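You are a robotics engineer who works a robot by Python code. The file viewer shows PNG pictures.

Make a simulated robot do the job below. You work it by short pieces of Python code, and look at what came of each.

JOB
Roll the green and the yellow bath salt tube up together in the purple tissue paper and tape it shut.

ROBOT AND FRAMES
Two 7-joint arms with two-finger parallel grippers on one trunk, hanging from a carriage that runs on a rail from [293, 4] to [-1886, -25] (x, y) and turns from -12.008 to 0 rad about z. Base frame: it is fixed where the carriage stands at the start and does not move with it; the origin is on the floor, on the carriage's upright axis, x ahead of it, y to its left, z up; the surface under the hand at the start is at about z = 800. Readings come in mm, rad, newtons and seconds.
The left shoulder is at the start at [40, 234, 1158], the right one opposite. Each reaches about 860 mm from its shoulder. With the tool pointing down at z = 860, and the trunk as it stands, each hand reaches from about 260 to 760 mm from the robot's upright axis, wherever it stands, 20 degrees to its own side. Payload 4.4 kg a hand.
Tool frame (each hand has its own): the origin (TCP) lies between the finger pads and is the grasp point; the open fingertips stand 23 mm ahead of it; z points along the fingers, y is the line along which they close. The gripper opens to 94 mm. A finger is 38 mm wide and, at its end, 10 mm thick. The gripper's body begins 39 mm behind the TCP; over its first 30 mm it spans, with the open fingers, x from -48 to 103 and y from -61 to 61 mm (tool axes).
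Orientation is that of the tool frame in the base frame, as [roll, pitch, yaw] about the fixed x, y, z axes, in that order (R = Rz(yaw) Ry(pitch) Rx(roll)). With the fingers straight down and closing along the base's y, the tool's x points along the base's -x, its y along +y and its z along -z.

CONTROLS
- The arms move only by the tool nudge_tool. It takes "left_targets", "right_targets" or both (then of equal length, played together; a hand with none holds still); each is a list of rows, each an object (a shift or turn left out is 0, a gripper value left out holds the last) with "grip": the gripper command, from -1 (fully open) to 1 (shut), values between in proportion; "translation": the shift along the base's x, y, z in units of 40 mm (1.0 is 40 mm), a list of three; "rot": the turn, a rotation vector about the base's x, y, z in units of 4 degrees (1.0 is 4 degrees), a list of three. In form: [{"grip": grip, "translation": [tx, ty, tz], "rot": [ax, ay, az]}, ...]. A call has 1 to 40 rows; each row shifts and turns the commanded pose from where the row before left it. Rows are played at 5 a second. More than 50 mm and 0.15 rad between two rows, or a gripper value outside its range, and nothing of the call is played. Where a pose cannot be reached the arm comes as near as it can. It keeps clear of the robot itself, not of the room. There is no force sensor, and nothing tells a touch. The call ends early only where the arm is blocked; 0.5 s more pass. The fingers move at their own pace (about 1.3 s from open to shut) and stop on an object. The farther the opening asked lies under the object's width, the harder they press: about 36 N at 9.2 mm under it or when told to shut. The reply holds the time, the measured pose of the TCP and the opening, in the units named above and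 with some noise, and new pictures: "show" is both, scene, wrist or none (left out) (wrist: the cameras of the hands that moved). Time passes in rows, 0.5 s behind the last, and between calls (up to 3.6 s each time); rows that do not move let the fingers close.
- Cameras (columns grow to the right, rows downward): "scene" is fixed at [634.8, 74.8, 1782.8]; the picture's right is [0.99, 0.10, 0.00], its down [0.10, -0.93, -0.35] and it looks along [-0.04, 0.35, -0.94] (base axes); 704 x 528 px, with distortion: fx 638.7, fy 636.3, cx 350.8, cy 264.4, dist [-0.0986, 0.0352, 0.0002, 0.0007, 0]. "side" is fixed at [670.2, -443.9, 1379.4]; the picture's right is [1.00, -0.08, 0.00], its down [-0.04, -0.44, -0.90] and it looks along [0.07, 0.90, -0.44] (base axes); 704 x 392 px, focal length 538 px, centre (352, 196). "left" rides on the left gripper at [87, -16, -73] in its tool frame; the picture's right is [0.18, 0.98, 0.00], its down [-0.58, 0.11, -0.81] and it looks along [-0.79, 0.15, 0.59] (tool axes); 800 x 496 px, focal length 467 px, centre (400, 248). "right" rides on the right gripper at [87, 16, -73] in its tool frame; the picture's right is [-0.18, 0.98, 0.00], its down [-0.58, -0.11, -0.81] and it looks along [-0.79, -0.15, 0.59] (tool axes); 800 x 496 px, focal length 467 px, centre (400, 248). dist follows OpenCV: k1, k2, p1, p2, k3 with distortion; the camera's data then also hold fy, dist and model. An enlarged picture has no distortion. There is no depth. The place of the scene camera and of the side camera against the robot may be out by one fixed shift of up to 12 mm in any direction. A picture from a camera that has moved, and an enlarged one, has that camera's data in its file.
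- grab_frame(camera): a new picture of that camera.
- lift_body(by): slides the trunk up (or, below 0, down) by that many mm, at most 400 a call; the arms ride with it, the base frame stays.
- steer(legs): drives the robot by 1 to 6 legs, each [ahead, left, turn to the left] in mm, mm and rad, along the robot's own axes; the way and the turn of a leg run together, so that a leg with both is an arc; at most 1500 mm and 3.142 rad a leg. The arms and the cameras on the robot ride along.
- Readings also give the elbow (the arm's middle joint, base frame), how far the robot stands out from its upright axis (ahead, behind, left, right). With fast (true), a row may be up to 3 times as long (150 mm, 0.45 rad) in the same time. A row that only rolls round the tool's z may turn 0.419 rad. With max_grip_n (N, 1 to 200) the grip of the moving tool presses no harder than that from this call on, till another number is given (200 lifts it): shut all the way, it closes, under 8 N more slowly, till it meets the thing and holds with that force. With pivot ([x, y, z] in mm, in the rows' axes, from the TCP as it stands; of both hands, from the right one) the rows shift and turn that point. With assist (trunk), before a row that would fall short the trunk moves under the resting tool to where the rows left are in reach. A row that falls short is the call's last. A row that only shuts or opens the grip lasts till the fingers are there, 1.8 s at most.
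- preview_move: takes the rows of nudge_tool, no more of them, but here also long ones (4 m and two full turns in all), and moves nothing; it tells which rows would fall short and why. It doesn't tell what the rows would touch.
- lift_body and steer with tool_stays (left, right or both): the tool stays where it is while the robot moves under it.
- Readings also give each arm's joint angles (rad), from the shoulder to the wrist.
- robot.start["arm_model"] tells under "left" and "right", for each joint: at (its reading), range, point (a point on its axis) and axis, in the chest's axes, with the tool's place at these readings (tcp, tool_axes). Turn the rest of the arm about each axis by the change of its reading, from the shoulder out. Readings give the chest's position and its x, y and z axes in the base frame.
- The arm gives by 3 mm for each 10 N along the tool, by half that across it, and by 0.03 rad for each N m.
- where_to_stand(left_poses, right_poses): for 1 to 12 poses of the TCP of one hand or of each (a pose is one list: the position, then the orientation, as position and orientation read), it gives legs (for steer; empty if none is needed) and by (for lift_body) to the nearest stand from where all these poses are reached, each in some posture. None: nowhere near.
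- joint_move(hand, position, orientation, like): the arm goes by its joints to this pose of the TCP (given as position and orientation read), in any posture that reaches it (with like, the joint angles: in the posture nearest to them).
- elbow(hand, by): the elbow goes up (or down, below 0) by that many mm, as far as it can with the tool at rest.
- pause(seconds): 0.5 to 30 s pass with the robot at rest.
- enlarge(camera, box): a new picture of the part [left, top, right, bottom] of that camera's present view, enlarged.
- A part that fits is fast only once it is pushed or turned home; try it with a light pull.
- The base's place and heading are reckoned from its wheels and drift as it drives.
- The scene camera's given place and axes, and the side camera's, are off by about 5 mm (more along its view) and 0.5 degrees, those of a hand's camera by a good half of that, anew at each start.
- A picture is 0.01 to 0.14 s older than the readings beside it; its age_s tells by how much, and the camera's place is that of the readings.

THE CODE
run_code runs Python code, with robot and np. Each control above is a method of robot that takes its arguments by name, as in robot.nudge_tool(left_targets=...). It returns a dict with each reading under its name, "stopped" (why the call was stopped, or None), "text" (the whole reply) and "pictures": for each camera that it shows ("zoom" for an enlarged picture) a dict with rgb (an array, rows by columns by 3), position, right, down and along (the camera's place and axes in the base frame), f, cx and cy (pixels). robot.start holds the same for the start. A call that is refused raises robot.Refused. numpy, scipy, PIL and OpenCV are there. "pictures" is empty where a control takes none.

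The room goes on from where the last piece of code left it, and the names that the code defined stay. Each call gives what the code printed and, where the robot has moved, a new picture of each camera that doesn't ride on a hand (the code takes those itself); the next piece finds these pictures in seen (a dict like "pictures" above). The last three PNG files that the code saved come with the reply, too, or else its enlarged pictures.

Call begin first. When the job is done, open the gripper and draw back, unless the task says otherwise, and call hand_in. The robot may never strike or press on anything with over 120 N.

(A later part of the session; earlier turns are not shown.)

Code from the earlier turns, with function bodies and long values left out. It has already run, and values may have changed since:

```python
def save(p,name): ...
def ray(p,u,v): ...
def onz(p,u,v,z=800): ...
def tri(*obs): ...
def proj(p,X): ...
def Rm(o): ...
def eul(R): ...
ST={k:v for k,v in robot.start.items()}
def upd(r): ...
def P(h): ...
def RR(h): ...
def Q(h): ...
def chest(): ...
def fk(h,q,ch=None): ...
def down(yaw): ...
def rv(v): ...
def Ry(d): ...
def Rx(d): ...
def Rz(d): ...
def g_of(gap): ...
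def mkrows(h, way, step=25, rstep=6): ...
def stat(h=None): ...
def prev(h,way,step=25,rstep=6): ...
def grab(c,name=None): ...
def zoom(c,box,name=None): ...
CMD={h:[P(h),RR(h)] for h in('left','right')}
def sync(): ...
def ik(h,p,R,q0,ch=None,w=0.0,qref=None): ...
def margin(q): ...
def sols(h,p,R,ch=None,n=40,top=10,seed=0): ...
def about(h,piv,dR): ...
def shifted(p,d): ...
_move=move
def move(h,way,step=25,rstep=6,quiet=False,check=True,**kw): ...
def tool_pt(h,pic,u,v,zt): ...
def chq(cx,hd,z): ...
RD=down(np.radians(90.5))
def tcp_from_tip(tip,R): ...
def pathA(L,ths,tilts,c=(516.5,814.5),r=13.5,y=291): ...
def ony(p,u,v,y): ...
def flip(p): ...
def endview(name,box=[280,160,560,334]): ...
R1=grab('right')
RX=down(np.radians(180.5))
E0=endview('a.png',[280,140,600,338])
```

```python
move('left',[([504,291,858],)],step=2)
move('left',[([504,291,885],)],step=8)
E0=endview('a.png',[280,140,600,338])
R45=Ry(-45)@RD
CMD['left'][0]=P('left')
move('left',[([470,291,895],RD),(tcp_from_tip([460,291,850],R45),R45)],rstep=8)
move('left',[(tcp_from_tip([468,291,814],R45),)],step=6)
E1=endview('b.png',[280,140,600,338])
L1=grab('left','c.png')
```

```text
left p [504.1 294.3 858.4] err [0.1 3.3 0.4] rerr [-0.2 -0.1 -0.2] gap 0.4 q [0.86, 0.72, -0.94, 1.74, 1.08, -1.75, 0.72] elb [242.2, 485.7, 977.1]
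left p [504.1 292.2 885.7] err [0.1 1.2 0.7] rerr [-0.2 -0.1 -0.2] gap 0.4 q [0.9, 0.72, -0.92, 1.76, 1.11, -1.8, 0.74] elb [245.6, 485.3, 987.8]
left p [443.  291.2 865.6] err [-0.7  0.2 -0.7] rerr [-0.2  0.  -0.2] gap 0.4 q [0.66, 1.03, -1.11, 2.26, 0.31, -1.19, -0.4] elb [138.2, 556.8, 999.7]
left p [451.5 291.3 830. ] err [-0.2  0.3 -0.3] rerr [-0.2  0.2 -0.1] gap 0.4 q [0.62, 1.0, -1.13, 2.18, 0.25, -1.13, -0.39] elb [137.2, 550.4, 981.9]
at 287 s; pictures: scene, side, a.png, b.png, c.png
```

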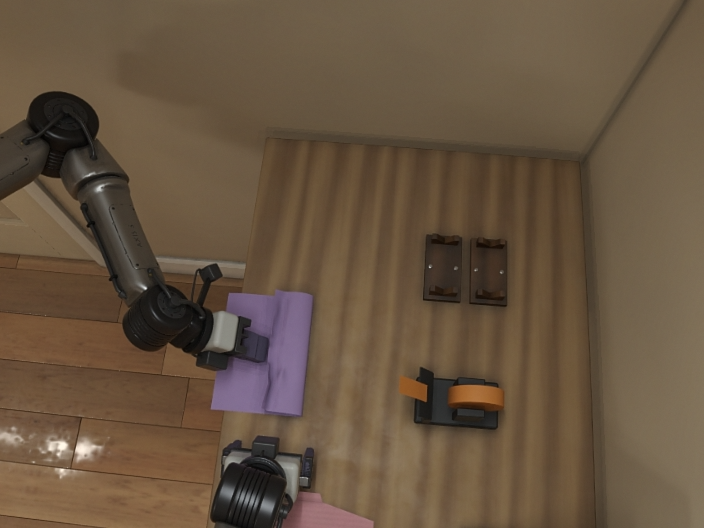

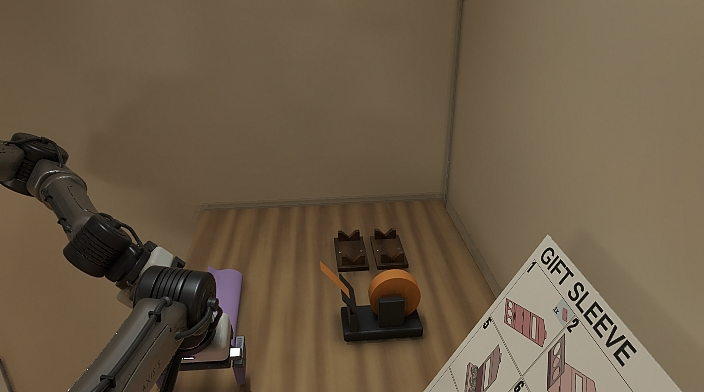

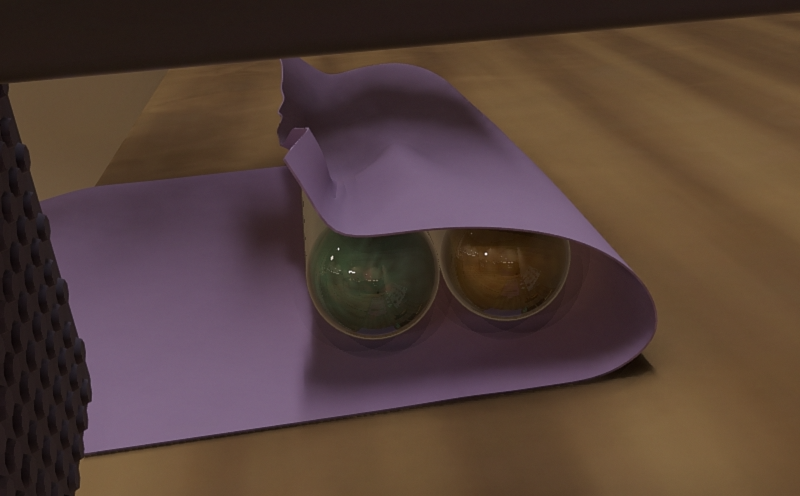

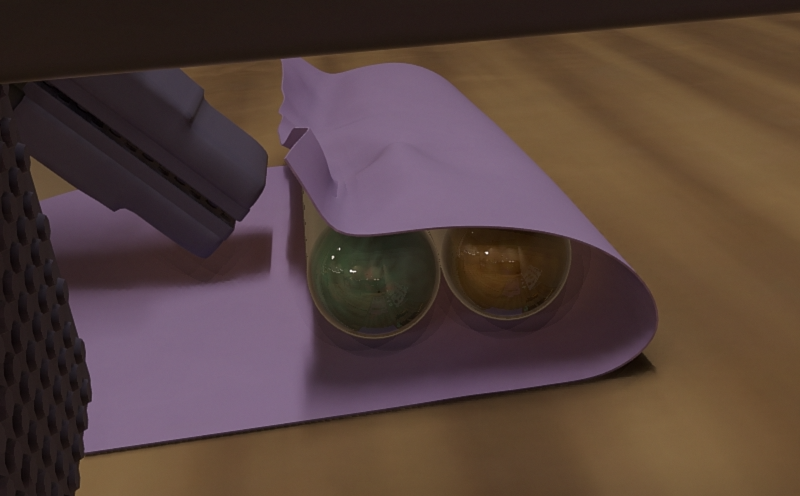

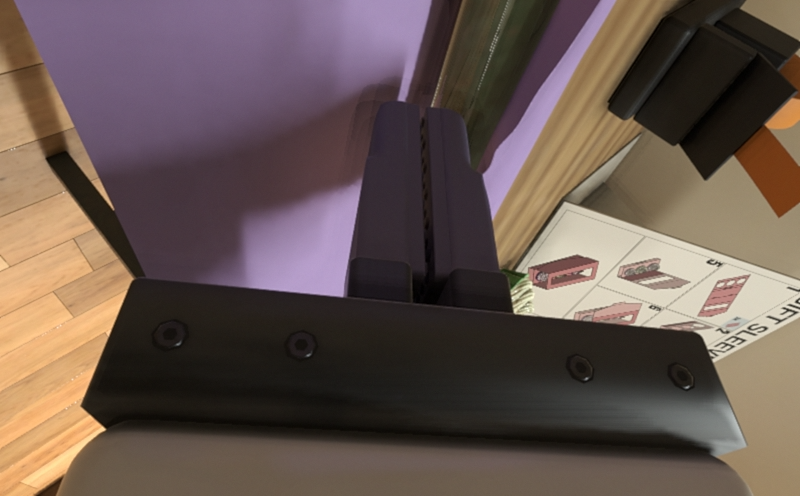

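```python
move('left',[(tcp_from_tip([476,291,811.5],R45),)],step=2)
move('left',[(tcp_from_tip([488,291,814],R45),)],step=1.2)
E0=endview('a.png',[280,140,600,338])
move('left',[(tcp_from_tip([468,291,816],R45),)],step=3)
move('left',[(tcp_from_tip([462,291,860],R45),)],step=8)
E1=endview('b.png',[280,140,600,338])
```

```text
left p [458.5 292.4 828.3] err [-1.2  1.4  0.5] rerr [-0.2  0.1 -0.2] gap 0.5 q [0.62, 0.99, -1.13, 2.15, 0.26, -1.12, -0.4] elb [141.7, 545.1, 976.2]
left p [470.5 292.2 830.3] err [-1.2  1.2  0. ] rerr [-0.2  0.1 -0.2] gap 0.5 q [0.65, 0.97, -1.12, 2.12, 0.28, -1.12, -0.42] elb [149.1, 543.3, 976.9]
left p [450.6 291.5 832.8] err [-1.1  0.5  0.5] rerr [-0.1  0.1 -0.2] gap 0.4 q [0.62, 1.0, -1.12, 2.18, 0.25, -1.13, -0.39] elb [136.7, 547.8, 983.1]
left p [446.1 290.7 876.5] err [ 0.4 -0.3  0.2] rerr [-0.2  0.1 -0.2] gap 0.4 q [0.7, 1.04, -1.11, 2.28, 0.35, -1.22, -0.4] elb [141.9, 560.1, 1003.2]
at 294 s; pictures: scene, side, a.png, b.png
```

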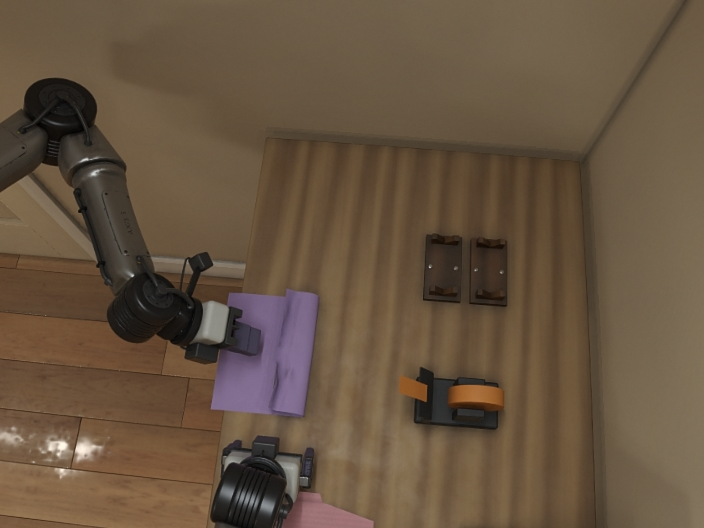

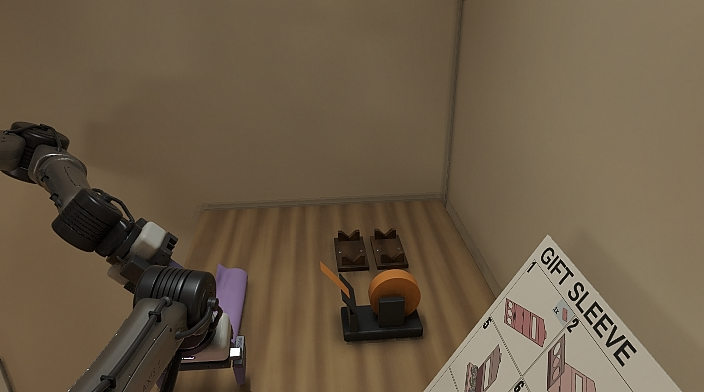

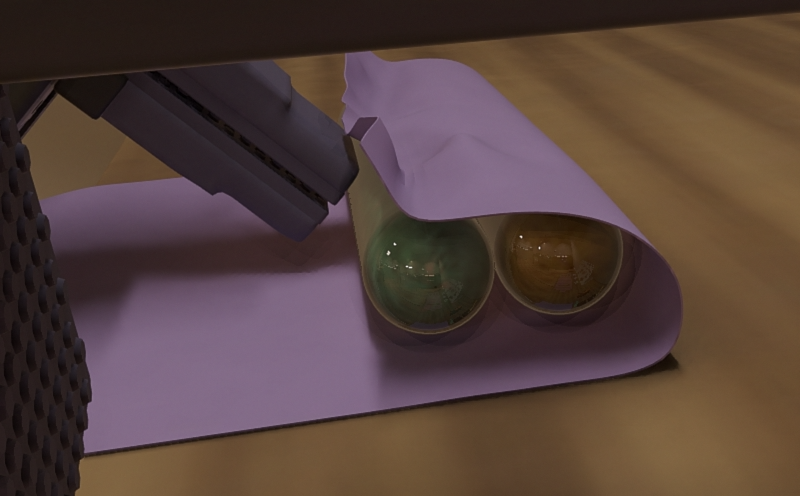

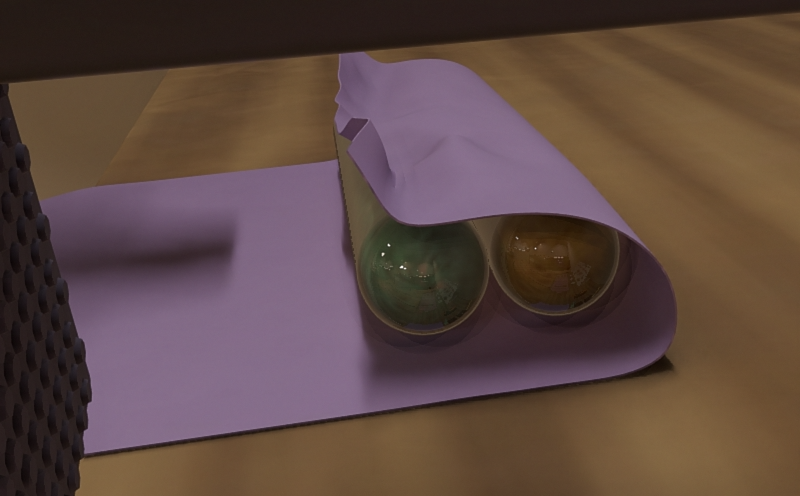

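```python
print('tubes',onz(E1,423,270,814.5),onz(E1,555,253,814.5))
def iron(y,cx,clear=14.7,endz=834):
    w=[]
    for a in (0,15,30,45,60,75,90):
        t=np.radians(a);rr=clear+3.0   # fingertip corner is rounded (about 3 mm)
        w.append(([cx-rr*np.sin(t)-7,y,814.5+rr*np.cos(t)-3+23],))
    w.append(([cx-clear-10,y,endz],))
    return w
CMD['left'][0]=P('left')
move('left',[([500,260,890],Ry(-15)@RD),([524,252,880],RD)],rstep=6)
move('left',[([524,252,854.5],)],step=4)
move('left',[([505,252,853.5],)]+iron(252,507)[:4],step=2)
E0=endview('a.png',[280,140,600,338])
move('left',iron(252,507)[4:],step=2)
E1=endview('b.png',[280,140,600,338])
move('left',[([470,252,836],),([468,252,870],)],step=4)
E2=endview('c.png',[280,140,600,338])
```

```text
tubes [506.5 223.6 814.5] [531.5 224.2 814.5]
left p [523.8 251.7 880. ] err [-0.2 -0.3  0. ] rerr [-0.2  0.  -0.3] gap 0.4 q [1.04, 0.66, -1.12, 1.69, 1.17, -1.71, -0.75] elb [278.1, 471.5, 1006.8]
left p [522.8 252.5 854.5] err [-1.2  0.5  0. ] rerr [-0.2  0.  -0.3] gap 0.4 q [1.0, 0.65, -1.14, 1.67, 1.14, -1.67, -0.76] elb [276.2, 467.0, 999.6]
left p [488.5 253.6 849.9] err [1.  1.6 2.9] rerr [-0.1 -0.1 -0.1] gap 0.4 q [0.96, 0.71, -1.14, 1.8, 1.13, -1.67, -0.7] elb [257.2, 483.5, 992.1]
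left p [486.9 253.7 849.4] err [ 4.6  1.7 15.4] rerr [-0.3 -1.2 -0.1] gap 0.2 q [0.94, 0.72, -1.13, 1.82, 1.11, -1.66, -0.68] elb [249.9, 485.7, 990.9]
left p [467.5 253.5 870.6] err [-0.5  1.5  0.6] rerr [-0.1  0.  -0.1] gap 0.2 q [0.96, 0.75, -1.12, 1.89, 1.16, -1.71, -0.64] elb [251.4, 495.7, 999.1]
at 309 s; pictures: scene, side, a.png, b.png, c.png
```

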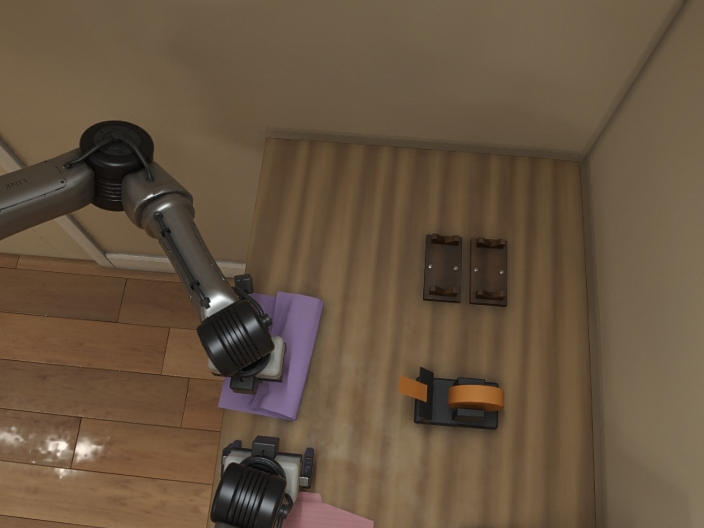

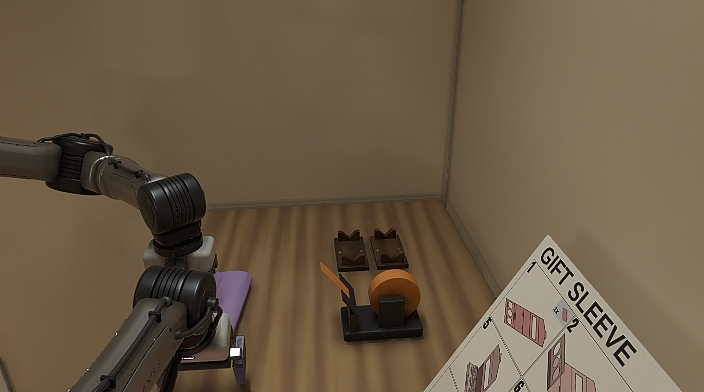

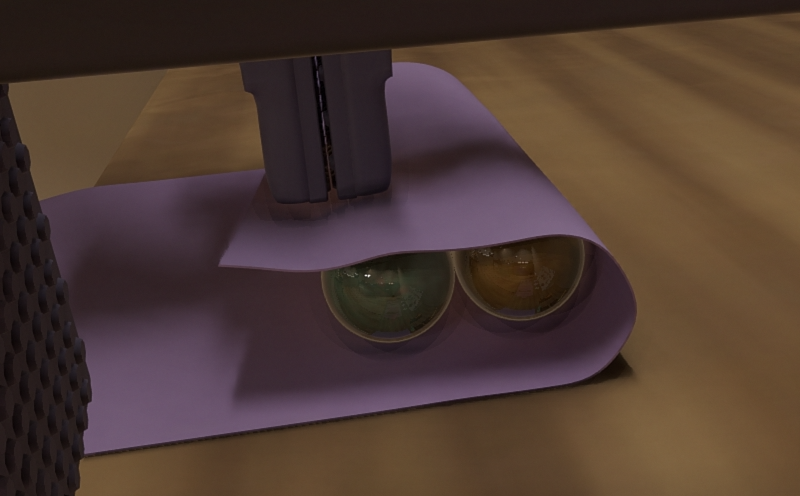

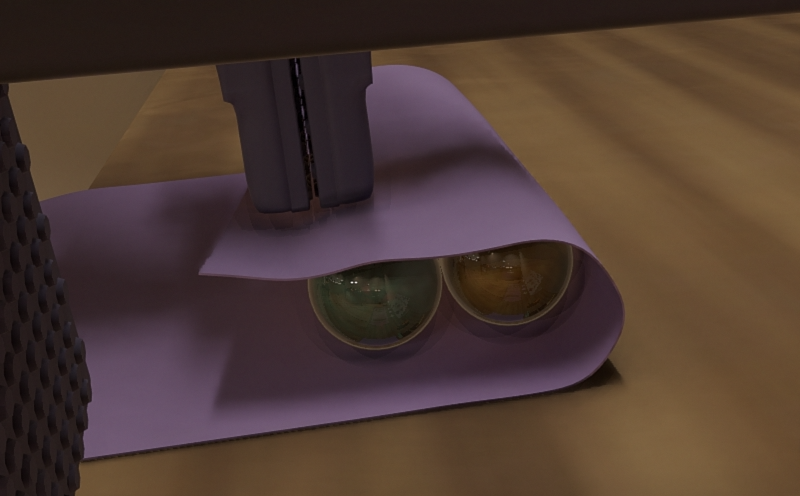

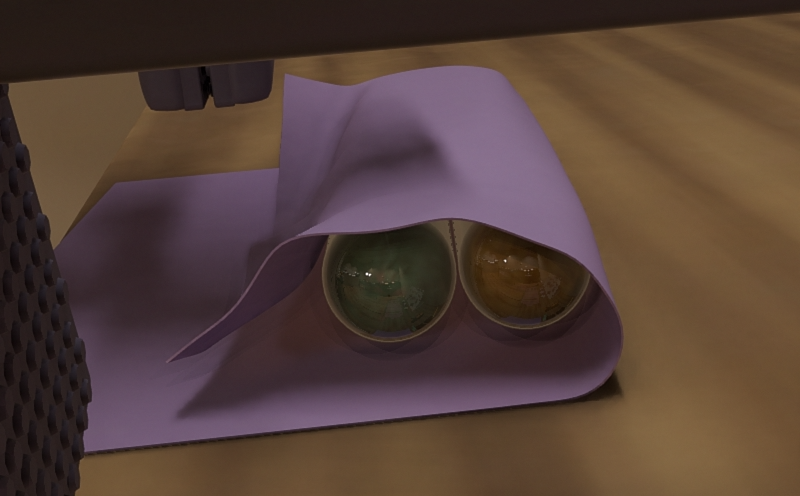

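```python
move('left',[([470,300,930],),([480,450,960],)],step=20)
Za=zoom('scene',[200,280,340,430],'a.png')
L1=grab('left','b.png')
E2=endview('c.png',[280,140,600,338])
```

```text
left p [477.8 450.9 963.4] err [-2.2  0.9  3.4] rerr [-0.2  0.  -0.1] gap 0.2 q [1.06, 1.08, -0.97, 1.73, 1.36, -1.74, -1.09] elb [176.3, 567.8, 1075.4]
at 312 s; pictures: scene, side, a.png, b.png, c.png
```

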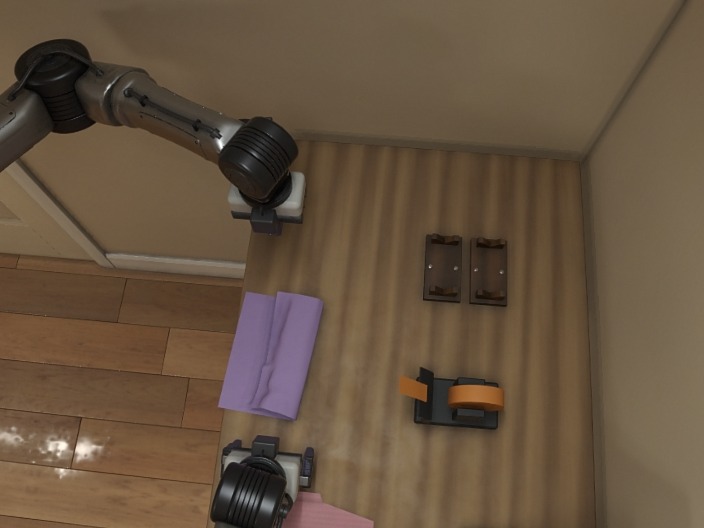

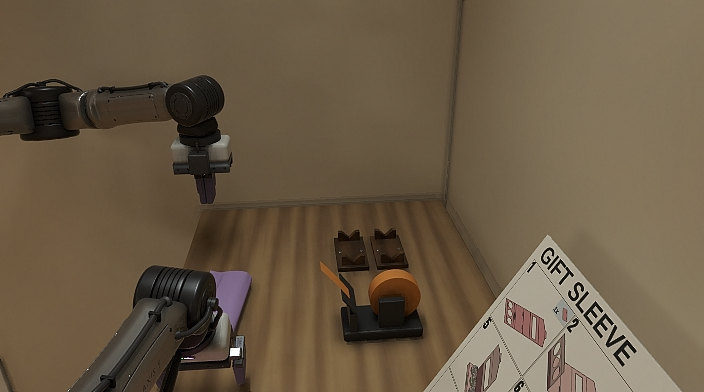

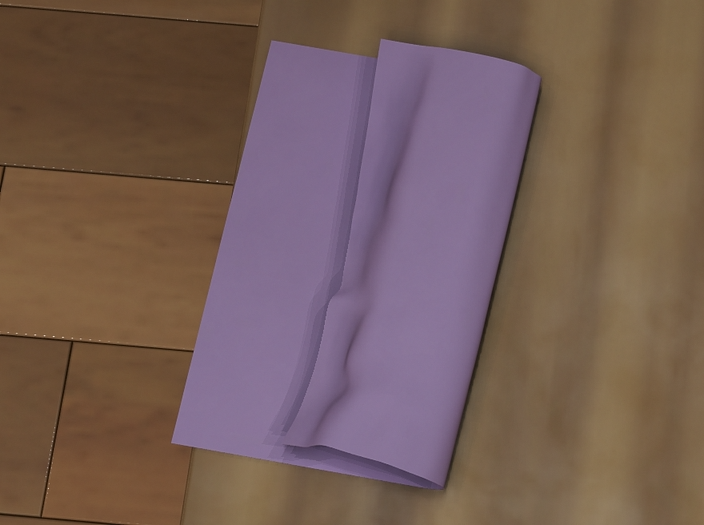

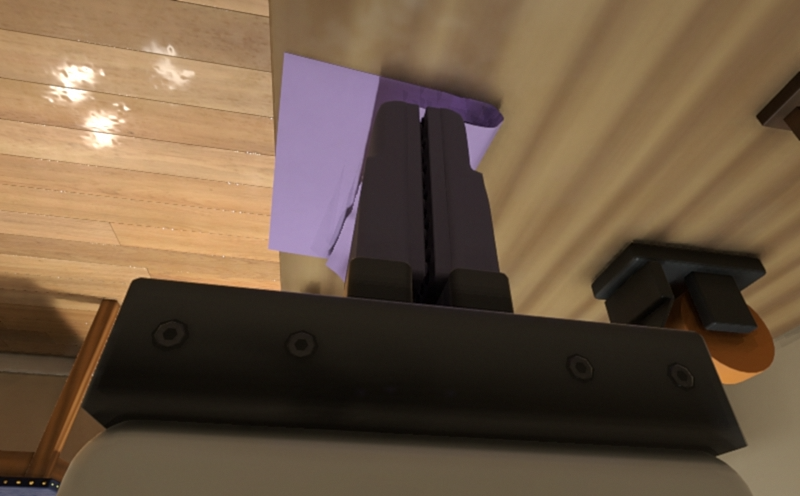

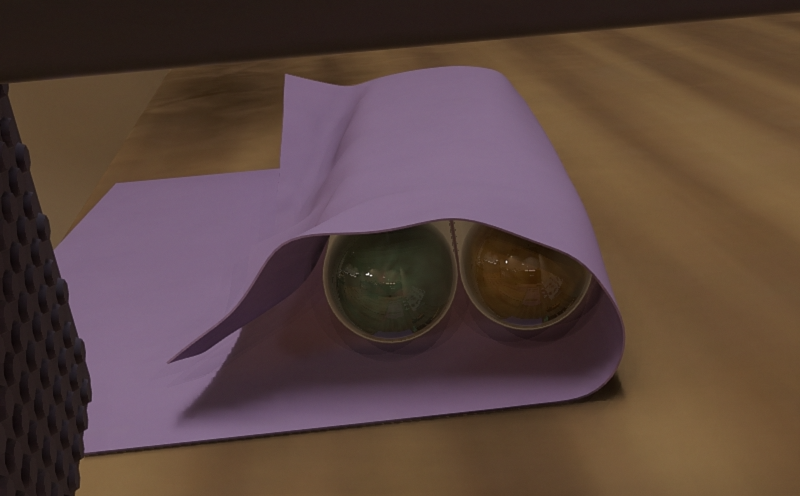

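```python
SB=[-8,6.5,0]
Zc=shifted(Za,SB)
print('B corners',onz(Zc,272,41,801),onz(Zc,171,443,801),'wrist',onz(L1,285,52,801),onz(L1,269,248,801))
print('A corners',tri((Zc,381,39),(E2,286,74)),tri((Zc,285,445),(E2,168,362)))
print('fold',onz(Zc,541,78,814),onz(Zc,444,489,812))
print('tubes',onz(E2,390,276,814.5),onz(E2,526,263,814.5))
move('left',[([520,470,870],Rx(-18)@RD,-1)],step=15);print(ST['stands out']);robot.pause(seconds=1)
L2=grab('left');save(flip(L2),'a.png')
F2=flip(zoom('left',[260,130,560,316]));save(F2,'b.png')
```

```text
B corners [424.7 386.6 801. ] [410.3 197.9 801. ] wrist [427.7 388.2 801. ] [413.6 203.  801. ]
A corners (array([482. , 383. , 831.7]), [1.7, 1.7]) (array([462.5, 200.7, 813.2]), [0.1, 0.1])
fold [553.6 377.5 814. ] [533.5 189.3 812. ]
tubes [500.6 226.5 814.5] [526.  224.4 814.5]
left p [519.2 470.1 871.3] err [-0.8  0.1  1.3] rerr [-0.2  0.  -0. ] gap 94.0 q [0.93, 0.97, -0.92, 1.35, 1.52, -1.53, -1.39] elb [192.8, 548.8, 1032.0]
[618.0, 94.0, 606.0, 346.0]
at 314 s; pictures: scene, side, a.png, b.png
```

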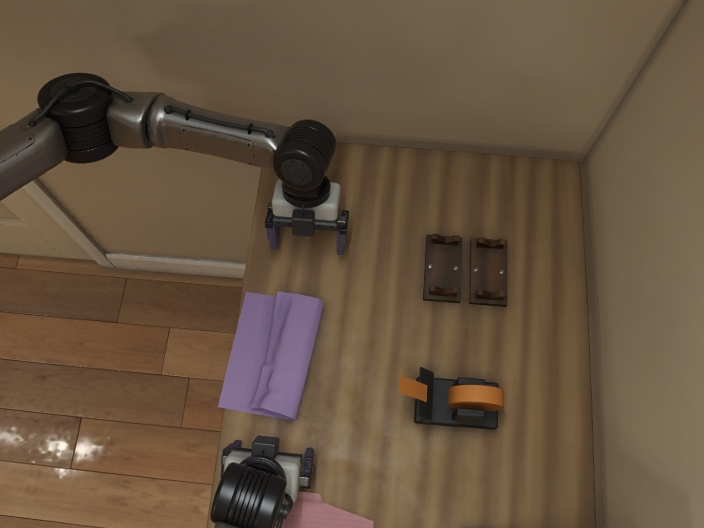

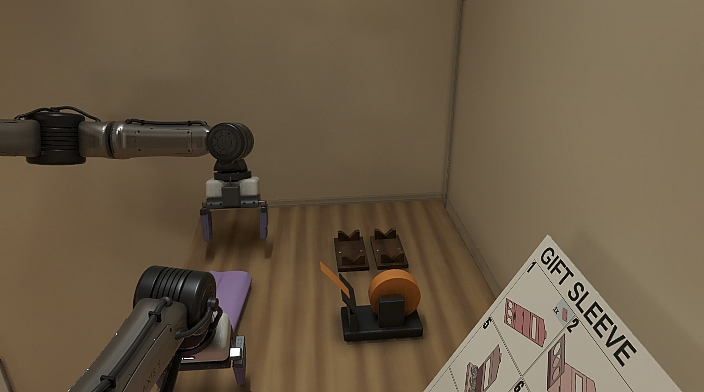

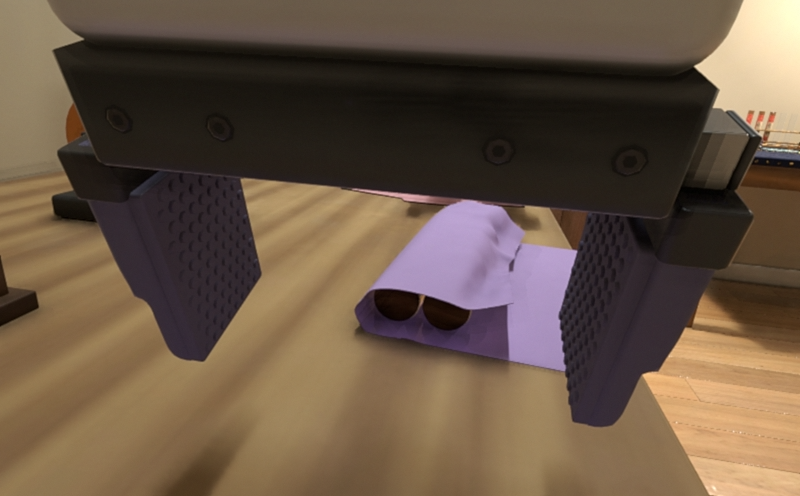

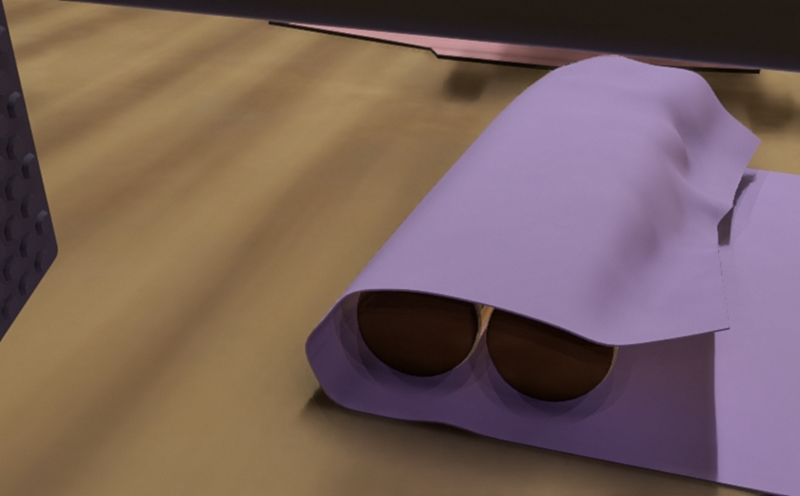

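```python
cy_=onz(F2,419,316,814.5);cg_=onz(F2,550,339,814.5);print(cy_,cg_,np.linalg.norm(cy_-cg_))
print('paper +y edge',onz(F2,500,439,801),onz(F2,780,492,801),'fold',ony(F2,306,348,380))
print('A corner',ony(F2,729,328,384))
print('paper -y edge',onz(E2,100,452,801),onz(E2,560,403,801))
```

```text
[536.1 363.8 814.5] [511.1 366.1 814.5] 25.089467995275033
paper +y edge [517.4 381.  801. ] [469.4 384.8 801. ] fold [553.5 380.  812.9]
A corner [481.6 384.  829.1]
paper -y edge [450.7 197.  801. ] [524.1 191.3 801. ]
at 314 s; pictures: none, as the robot has not moved
```

```python
def gmove(h,pts,seg=5,step=1.5,maxerr=4.5,R=None,verbose=True):
    for tgt in pts:
        tgt=np.array(tgt,float);p0=CMD[h][0].copy();n=max(1,int(np.ceil(np.linalg.norm(tgt-p0)/seg)))
        for i in range(1,n+1):
            _move(h,[(p0+(tgt-p0)*i/n,R)],step=step,quiet=True);e=P(h)-CMD[h][0]
            if verbose: print('  ',P(h),e)
            if np.abs(e).max()>maxerr:
                print('GUARD',P(h),e);return False
    return True
U=np.array([0.997,-0.075,0]);RX=down(np.radians(175.7))
move('left',[([500,380,920],RD,1),([492.5,292,890],RX)],step=15,rstep=7);robot.pause(seconds=1)
move('left',[([492.5,292,860],)],step=6)
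CMD['left'][0]=P('left');move('left',[([492.5,292,856],)],step=2)
gmove('left',[[492.5,292,848.5]],seg=2.5)
E0=endview('a.png',[240,140,560,338])
```

```text
left p [490.4 292.5 891.5] err [-2.1  0.5  1.5] rerr [-0.2 -0.4 -0.1] gap 0.5 q [0.91, 0.75, -0.95, 1.82, 1.14, -1.79, 0.7] elb [243.9, 494.9, 994.4]
left p [491.6 291.6 860.3] err [-0.9 -0.4  0.3] rerr [-0.1 -0.2 -0.1] gap 0.5 q [0.87, 0.74, -0.97, 1.78, 1.1, -1.74, 0.67] elb [238.4, 496.3, 981.2]
left p [492.  292.2 855.8] err [-0.5  0.2 -0.2] rerr [-0.1 -0.2 -0.1] gap 0.5 q [0.87, 0.74, -0.97, 1.78, 1.09, -1.73, 0.67] elb [235.5, 493.7, 981.3]
   [493.  292.3 854.6] [0.5 0.3 1.1]
   [492.5 293.  852. ] [0. 1. 1.]
   [493.  293.7 851. ] [0.5 1.7 2.5]
at 324 s; pictures: scene, side, a.png
```

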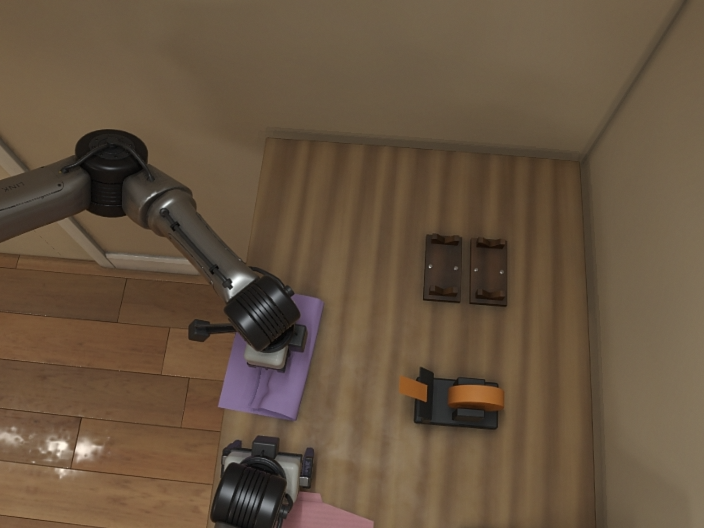

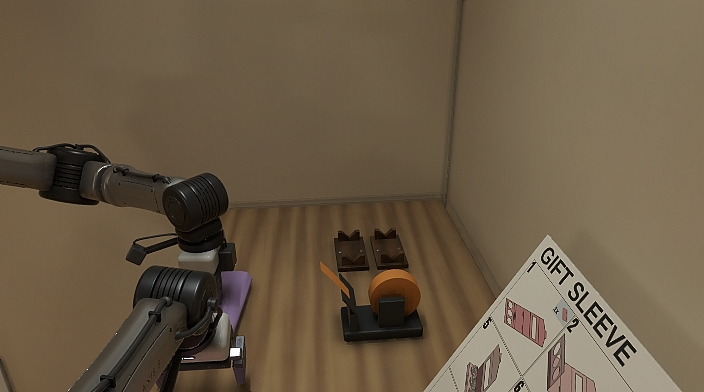

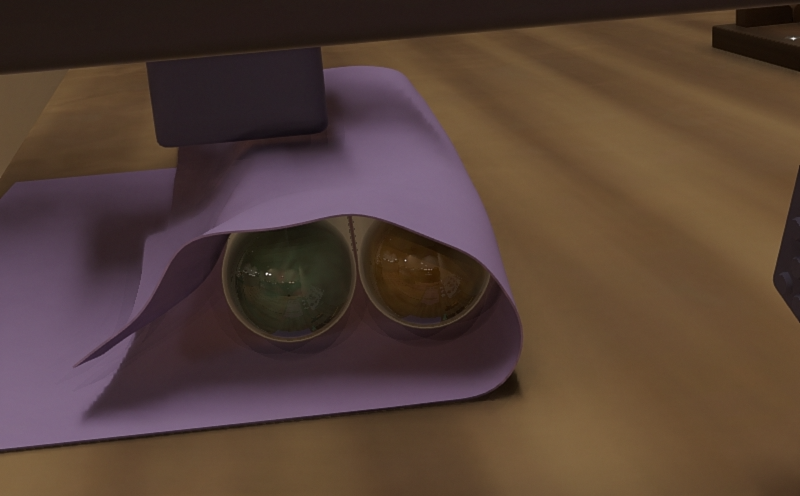

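```python
p0=CMD['left'][0].copy()
BOX=[240,140,560,338]
ok=gmove('left',[p0+20*U]);E0=endview('a.png',BOX)
if ok: ok=gmove('left',[p0+40*U]);E1=endview('b.png',BOX)
```

```text
[497.  292.1 851. ] [-0.5  0.5  2.5]
   [501.  292.8 850.1] [-1.5  1.6  1.6]
   [506.6 292.  849. ] [-0.9  1.1  0.5]
   [511.5 291.1 850.2] [-0.9  0.6  1.7]
   [516.8 291.3 850.1] [-0.6  1.2  1.6]
   [521.5 290.1 850.6] [-0.9  0.4  2.1]
   [525.8 290.  849.7] [-1.6  0.6  1.2]
   [529.8 289.5 850.2] [-2.6  0.5  1.7]
at 333 s; pictures: scene, side, a.png, b.png
```

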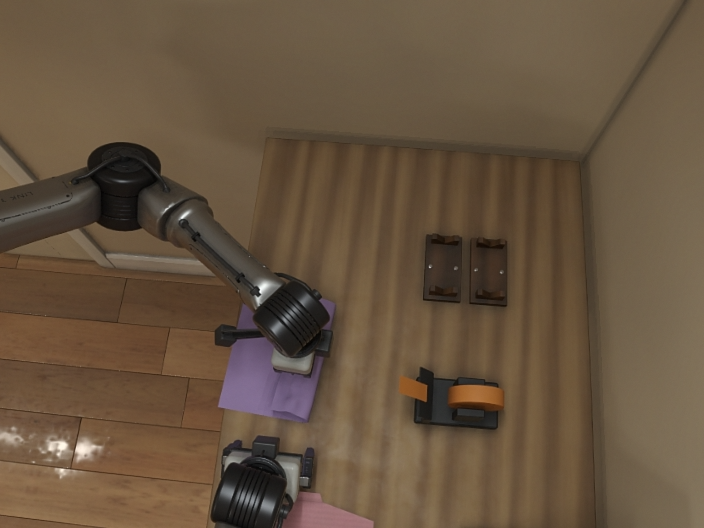

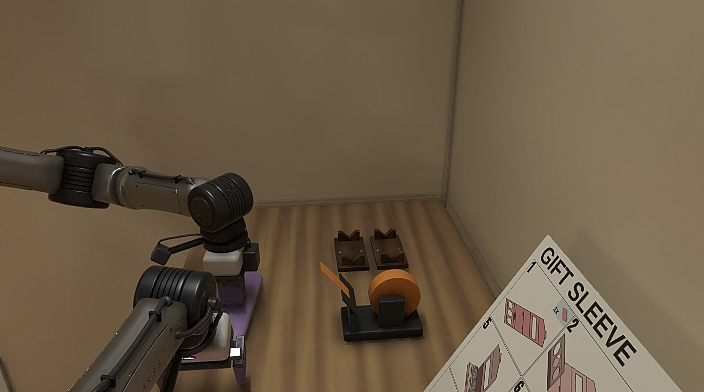

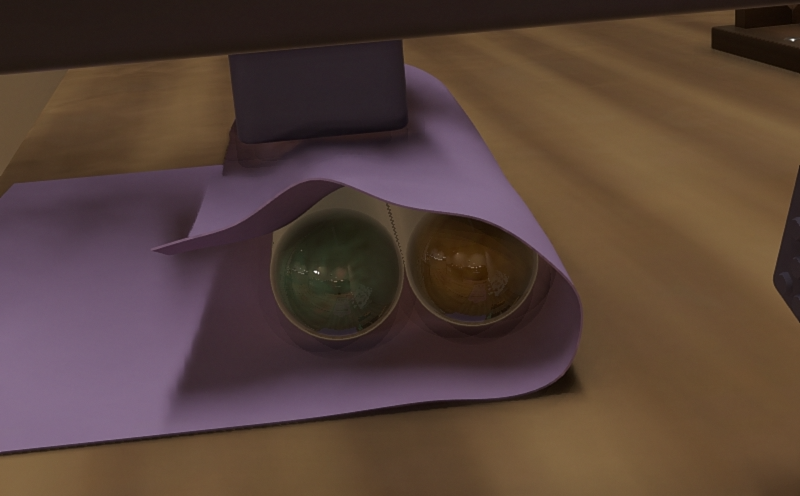

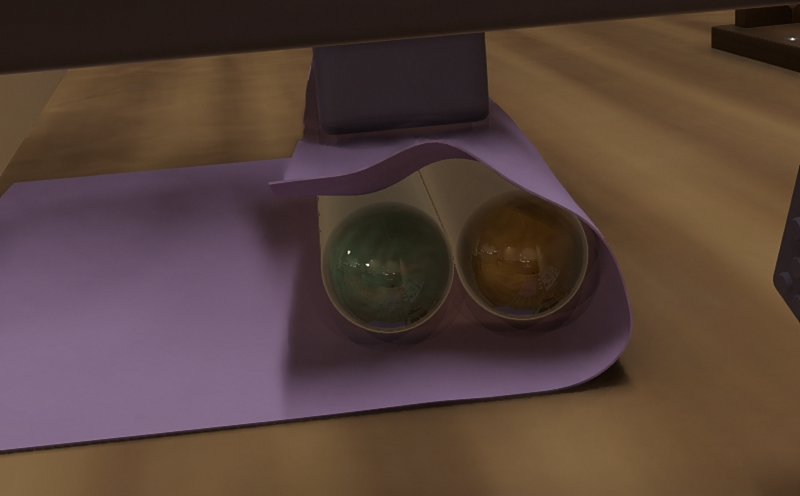

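```python
move('left',[(CMD['left'][0]+[-1,0,10],)],step=2)
move('left',[([500,292,890],)],step=10);robot.pause(seconds=1)
E0=endview('a.png',BOX)
L1=grab('left');save(flip(L1),'b.png')
move('left',[([470,400,920],RD)],step=15,rstep=7)
Za=zoom('scene',[200,280,350,440],'c.png')
```

```text
left p [528.4 289.5 859.7] err [-3.   0.5  1.2] rerr [-0.2 -0.2 -0.1] gap 0.5 q [0.92, 0.67, -0.98, 1.64, 1.08, -1.73, 0.6] elb [258.8, 473.3, 984.0]
left p [497.9 292.6 891.6] err [-2.1  0.6  1.6] rerr [-0.2 -0.2 -0.1] gap 0.5 q [0.93, 0.75, -0.96, 1.79, 1.14, -1.78, 0.69] elb [245.5, 496.0, 997.0]
left p [467.5 400.9 921.2] err [-2.5  0.9  1.2] rerr [-0.2 -0.1 -0.3] gap 0.5 q [0.99, 1.03, -1.01, 1.83, 1.31, -1.69, -0.96] elb [184.9, 563.1, 1054.1]
at 340 s; pictures: scene, side, a.png, b.png, c.png
```

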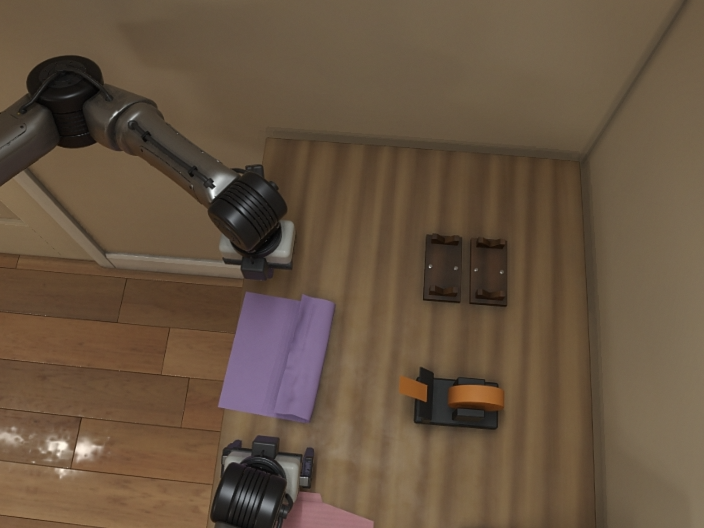

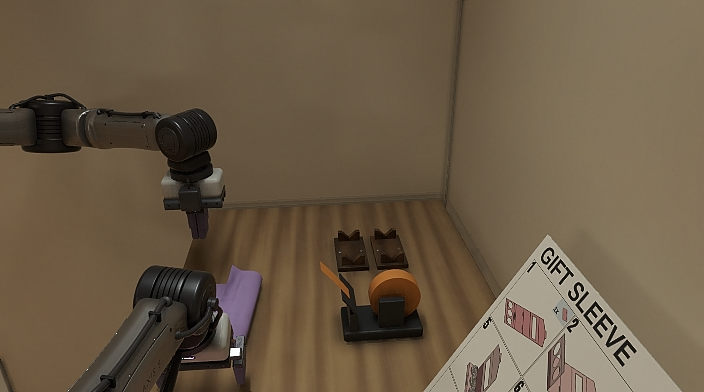

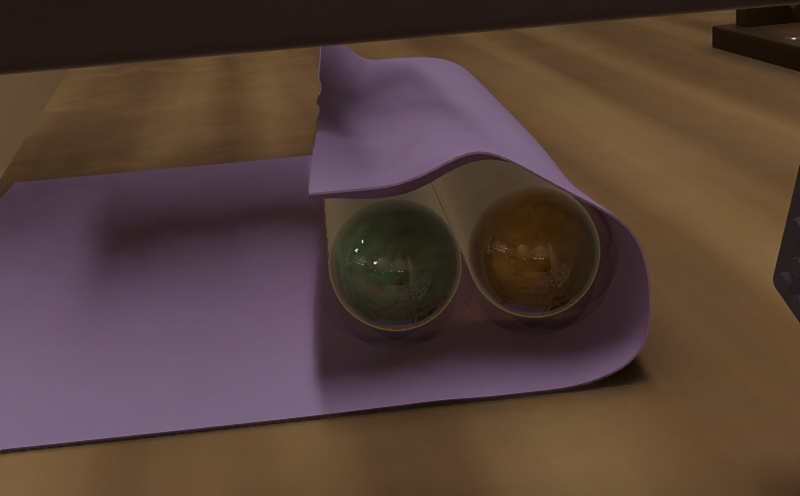

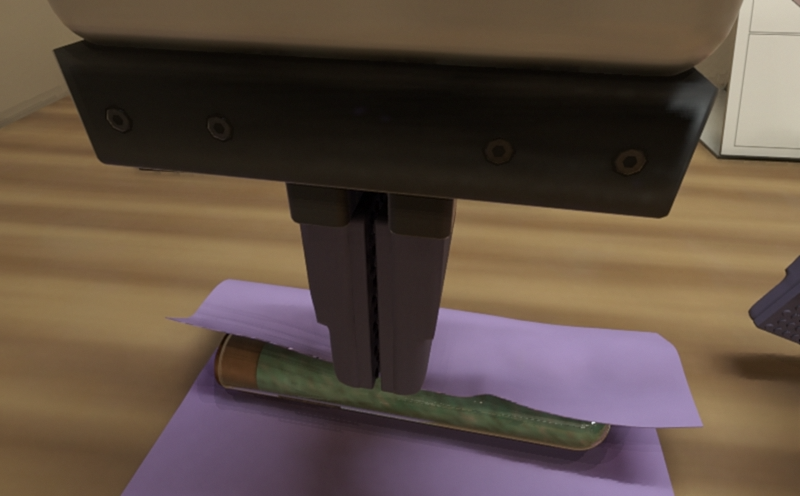

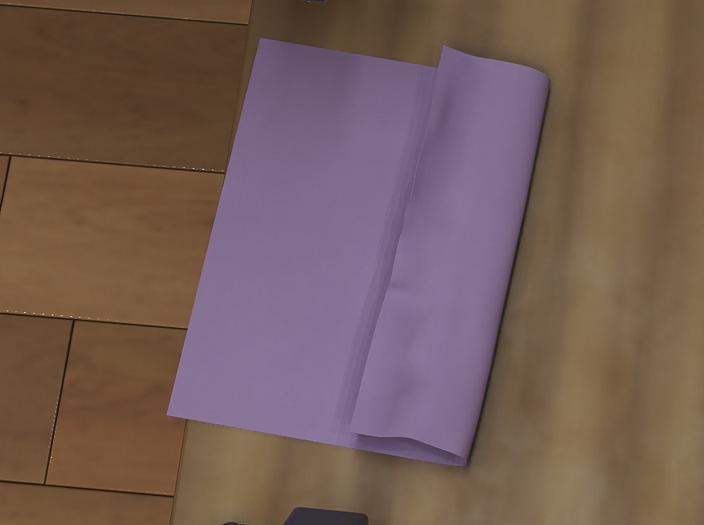

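```python
CMD['left'][0]=P('left')
move('left',[([466,305,880],down(np.radians(86)))],step=15)
move('left',[([466,305,830],)],step=8)
gmove('left',[[466,305,822.3]],seg=2.6)
move('left',[([455,305,822.3],down(np.radians(88)))],step=1.2)
move('left',[([443,305,822.3],down(np.radians(90.3)))],step=1.2)
move('left',[([445,305,832],),([450,330,880],),([470,400,920],RD)],step=6)
E0=endview('a.png',[280,140,600,338])
Za=zoom('scene',[190,280,340,440],'b.png')
L1=grab('left','c.png')
```

```text
left p [466.6 304.1 879.3] err [ 0.6 -0.9 -0.7] rerr [ 0.1  0.1 -0.1] gap 0.5 q [0.97, 0.86, -1.1, 1.89, 1.21, -1.68, -0.82] elb [222.6, 522.4, 1017.4]
left p [466.8 304.2 828.7] err [ 0.8 -0.8 -1.3] rerr [-0.1  0.1 -0.1] gap 0.5 q [0.9, 0.84, -1.14, 1.83, 1.13, -1.59, -0.85] elb [218.9, 516.2, 997.9]
   [467.9 304.  827.4] [ 1.9 -1.  -0. ]
   [467.2 305.8 825.3] [1.2 0.8 0.4]
   [467.1 305.8 824.8] [1.1 0.8 2.5]
left p [456.7 304.6 823.8] err [ 1.7 -0.4  1.5] rerr [-0.1 -0.1  0. ] gap 0.5 q [0.88, 0.86, -1.13, 1.86, 1.12, -1.58, -0.8] elb [211.0, 521.9, 996.8]
left p [445.8 304.8 824.8] err [ 2.8 -0.2  2.5] rerr [-0.3 -0.1 -0.1] gap 0.5 q [0.86, 0.88, -1.13, 1.9, 1.12, -1.58, -0.74] elb [204.0, 525.8, 996.4]
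left p [468.7 401.4 919.1] err [-1.3  1.4 -0.9] rerr [-0.3  0.1 -0.2] gap 0.5 q [0.99, 1.02, -1.01, 1.82, 1.31, -1.69, -0.96] elb [185.5, 560.4, 1051.4]
at 355 s; pictures: scene, side, a.png, b.png, c.png
```

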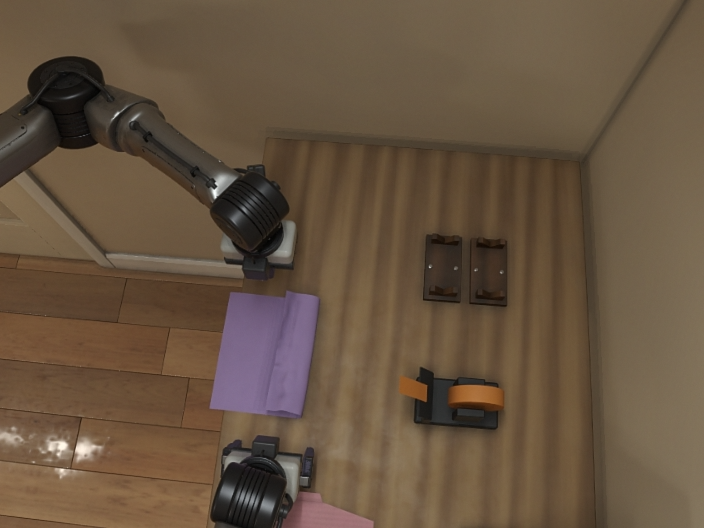

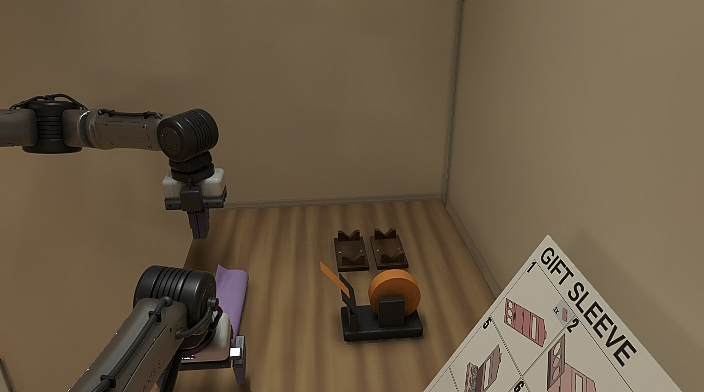

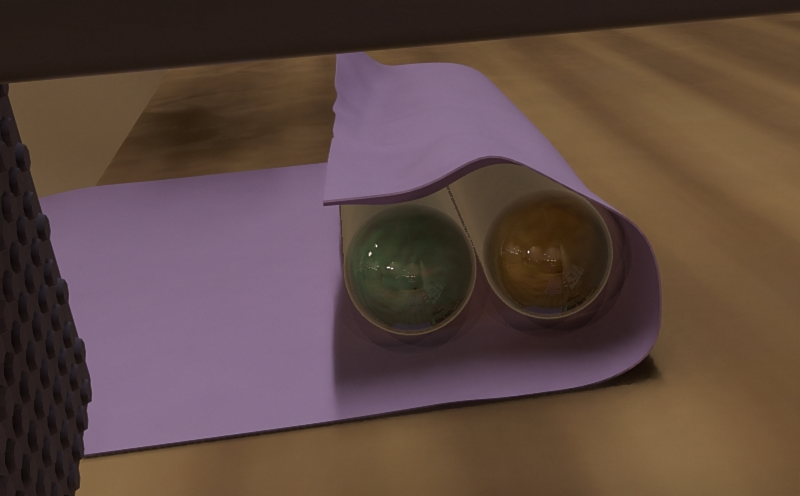

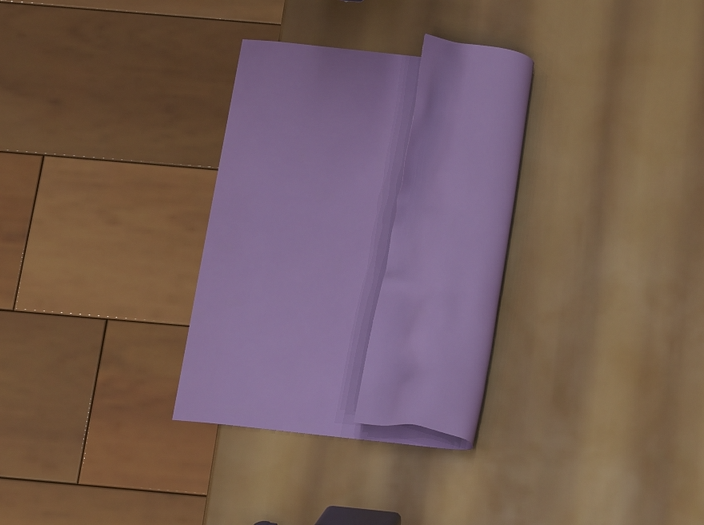

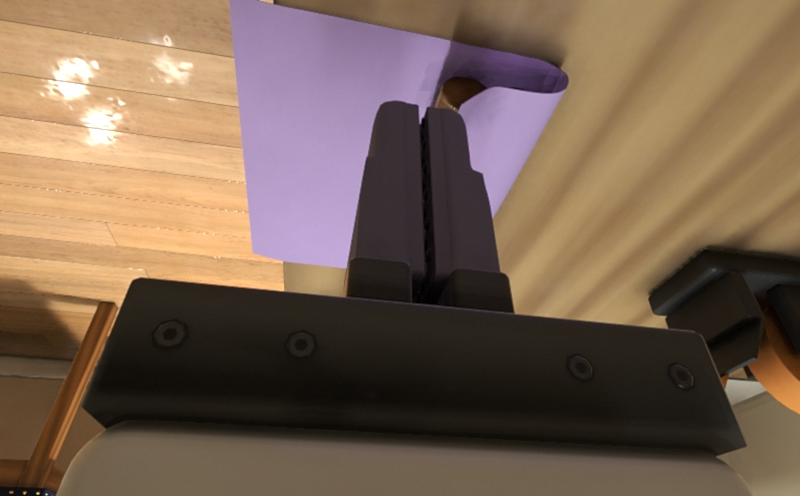

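```python
RD=down(np.radians(89.5))
def RT(t): return Ry(t)@RD
q=Q('left')
for tip,t in (([400,291,880],-45),([370,291,820],-80),([370,291,798],-88),([416,291,798],-88),([440,291,850],-65),([480,291,880],-30),([520,291,855],10),([548,291,835],25)):
    R=RT(t);q,e=ik('left',tcp_from_tip(tip,R),R,q);f=fk('left',q);print(tip,t,np.round(q,2).tolist(),round(e,1),'elb',f[2][3],'wr',f[2][5])
prev('left',[(tcp_from_tip([400,291,880],RT(-45)),RT(-45)),(tcp_from_tip([370,291,798],RT(-88)),RT(-88)),(tcp_from_tip([416,291,798],RT(-88)),),(tcp_from_tip([480,291,880],RT(-30)),RT(-30)),(tcp_from_tip([548,291,835],RT(25)),RT(25))],step=40,rstep=8.5)
```

```text
[400, 291, 880] -45 [0.45, 1.09, -0.89, 2.48, 0.3, -1.33, -0.43] 0.0 elb [ 96.6 568.1 991.1] wr [ 269.2  291.1 1010.8]
[370, 291, 820] -80 [0.09, 1.08, -1.08, 2.29, -0.98, -1.06, 0.17] 0.0 elb [ 28.  556.5 956.5] wr [187.8 291.1 852.1]
[370, 291, 798] -88 [0.06, 1.01, -1.11, 2.15, -1.24, -1.07, 0.35] 0.0 elb [ 23.9 543.  936.5] wr [185.1 291.1 804.5]
[416, 291, 798] -88 [0.14, 0.96, -1.08, 2.08, -1.16, -0.99, 0.32] 0.0 elb [ 46.5 532.9 924.2] wr [231.1 291.1 804.5]
[440, 291, 850] -65 [0.29, 1.02, -0.93, 2.32, -0.27, -1.05, -0.26] 0.0 elb [ 76.  551.2 954.7] wr [272.3 291.1 928.2]
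[480, 291, 880] -30 [0.75, 0.92, -0.93, 2.17, 0.72, -1.46, -0.64] 0.0 elb [178.7 537.4 988.8] wr [ 387.5  291.1 1040.2]
[520, 291, 855] 10 [1.05, 0.67, -1.11, 1.56, 1.28, -1.81, -0.88] 0.0 elb [ 281.5  473.  1014.1] wr [ 552.1  291.1 1037.2]
[548, 291, 835] 25 [1.14, 0.49, -1.2, 1.14, 1.38, -1.93, -1.05] 0.0 elb [ 326.   418.9 1022.7] wr [ 626.2  291.1 1002.7]
every row is in reach
at 355 s; pictures: scene, side
```

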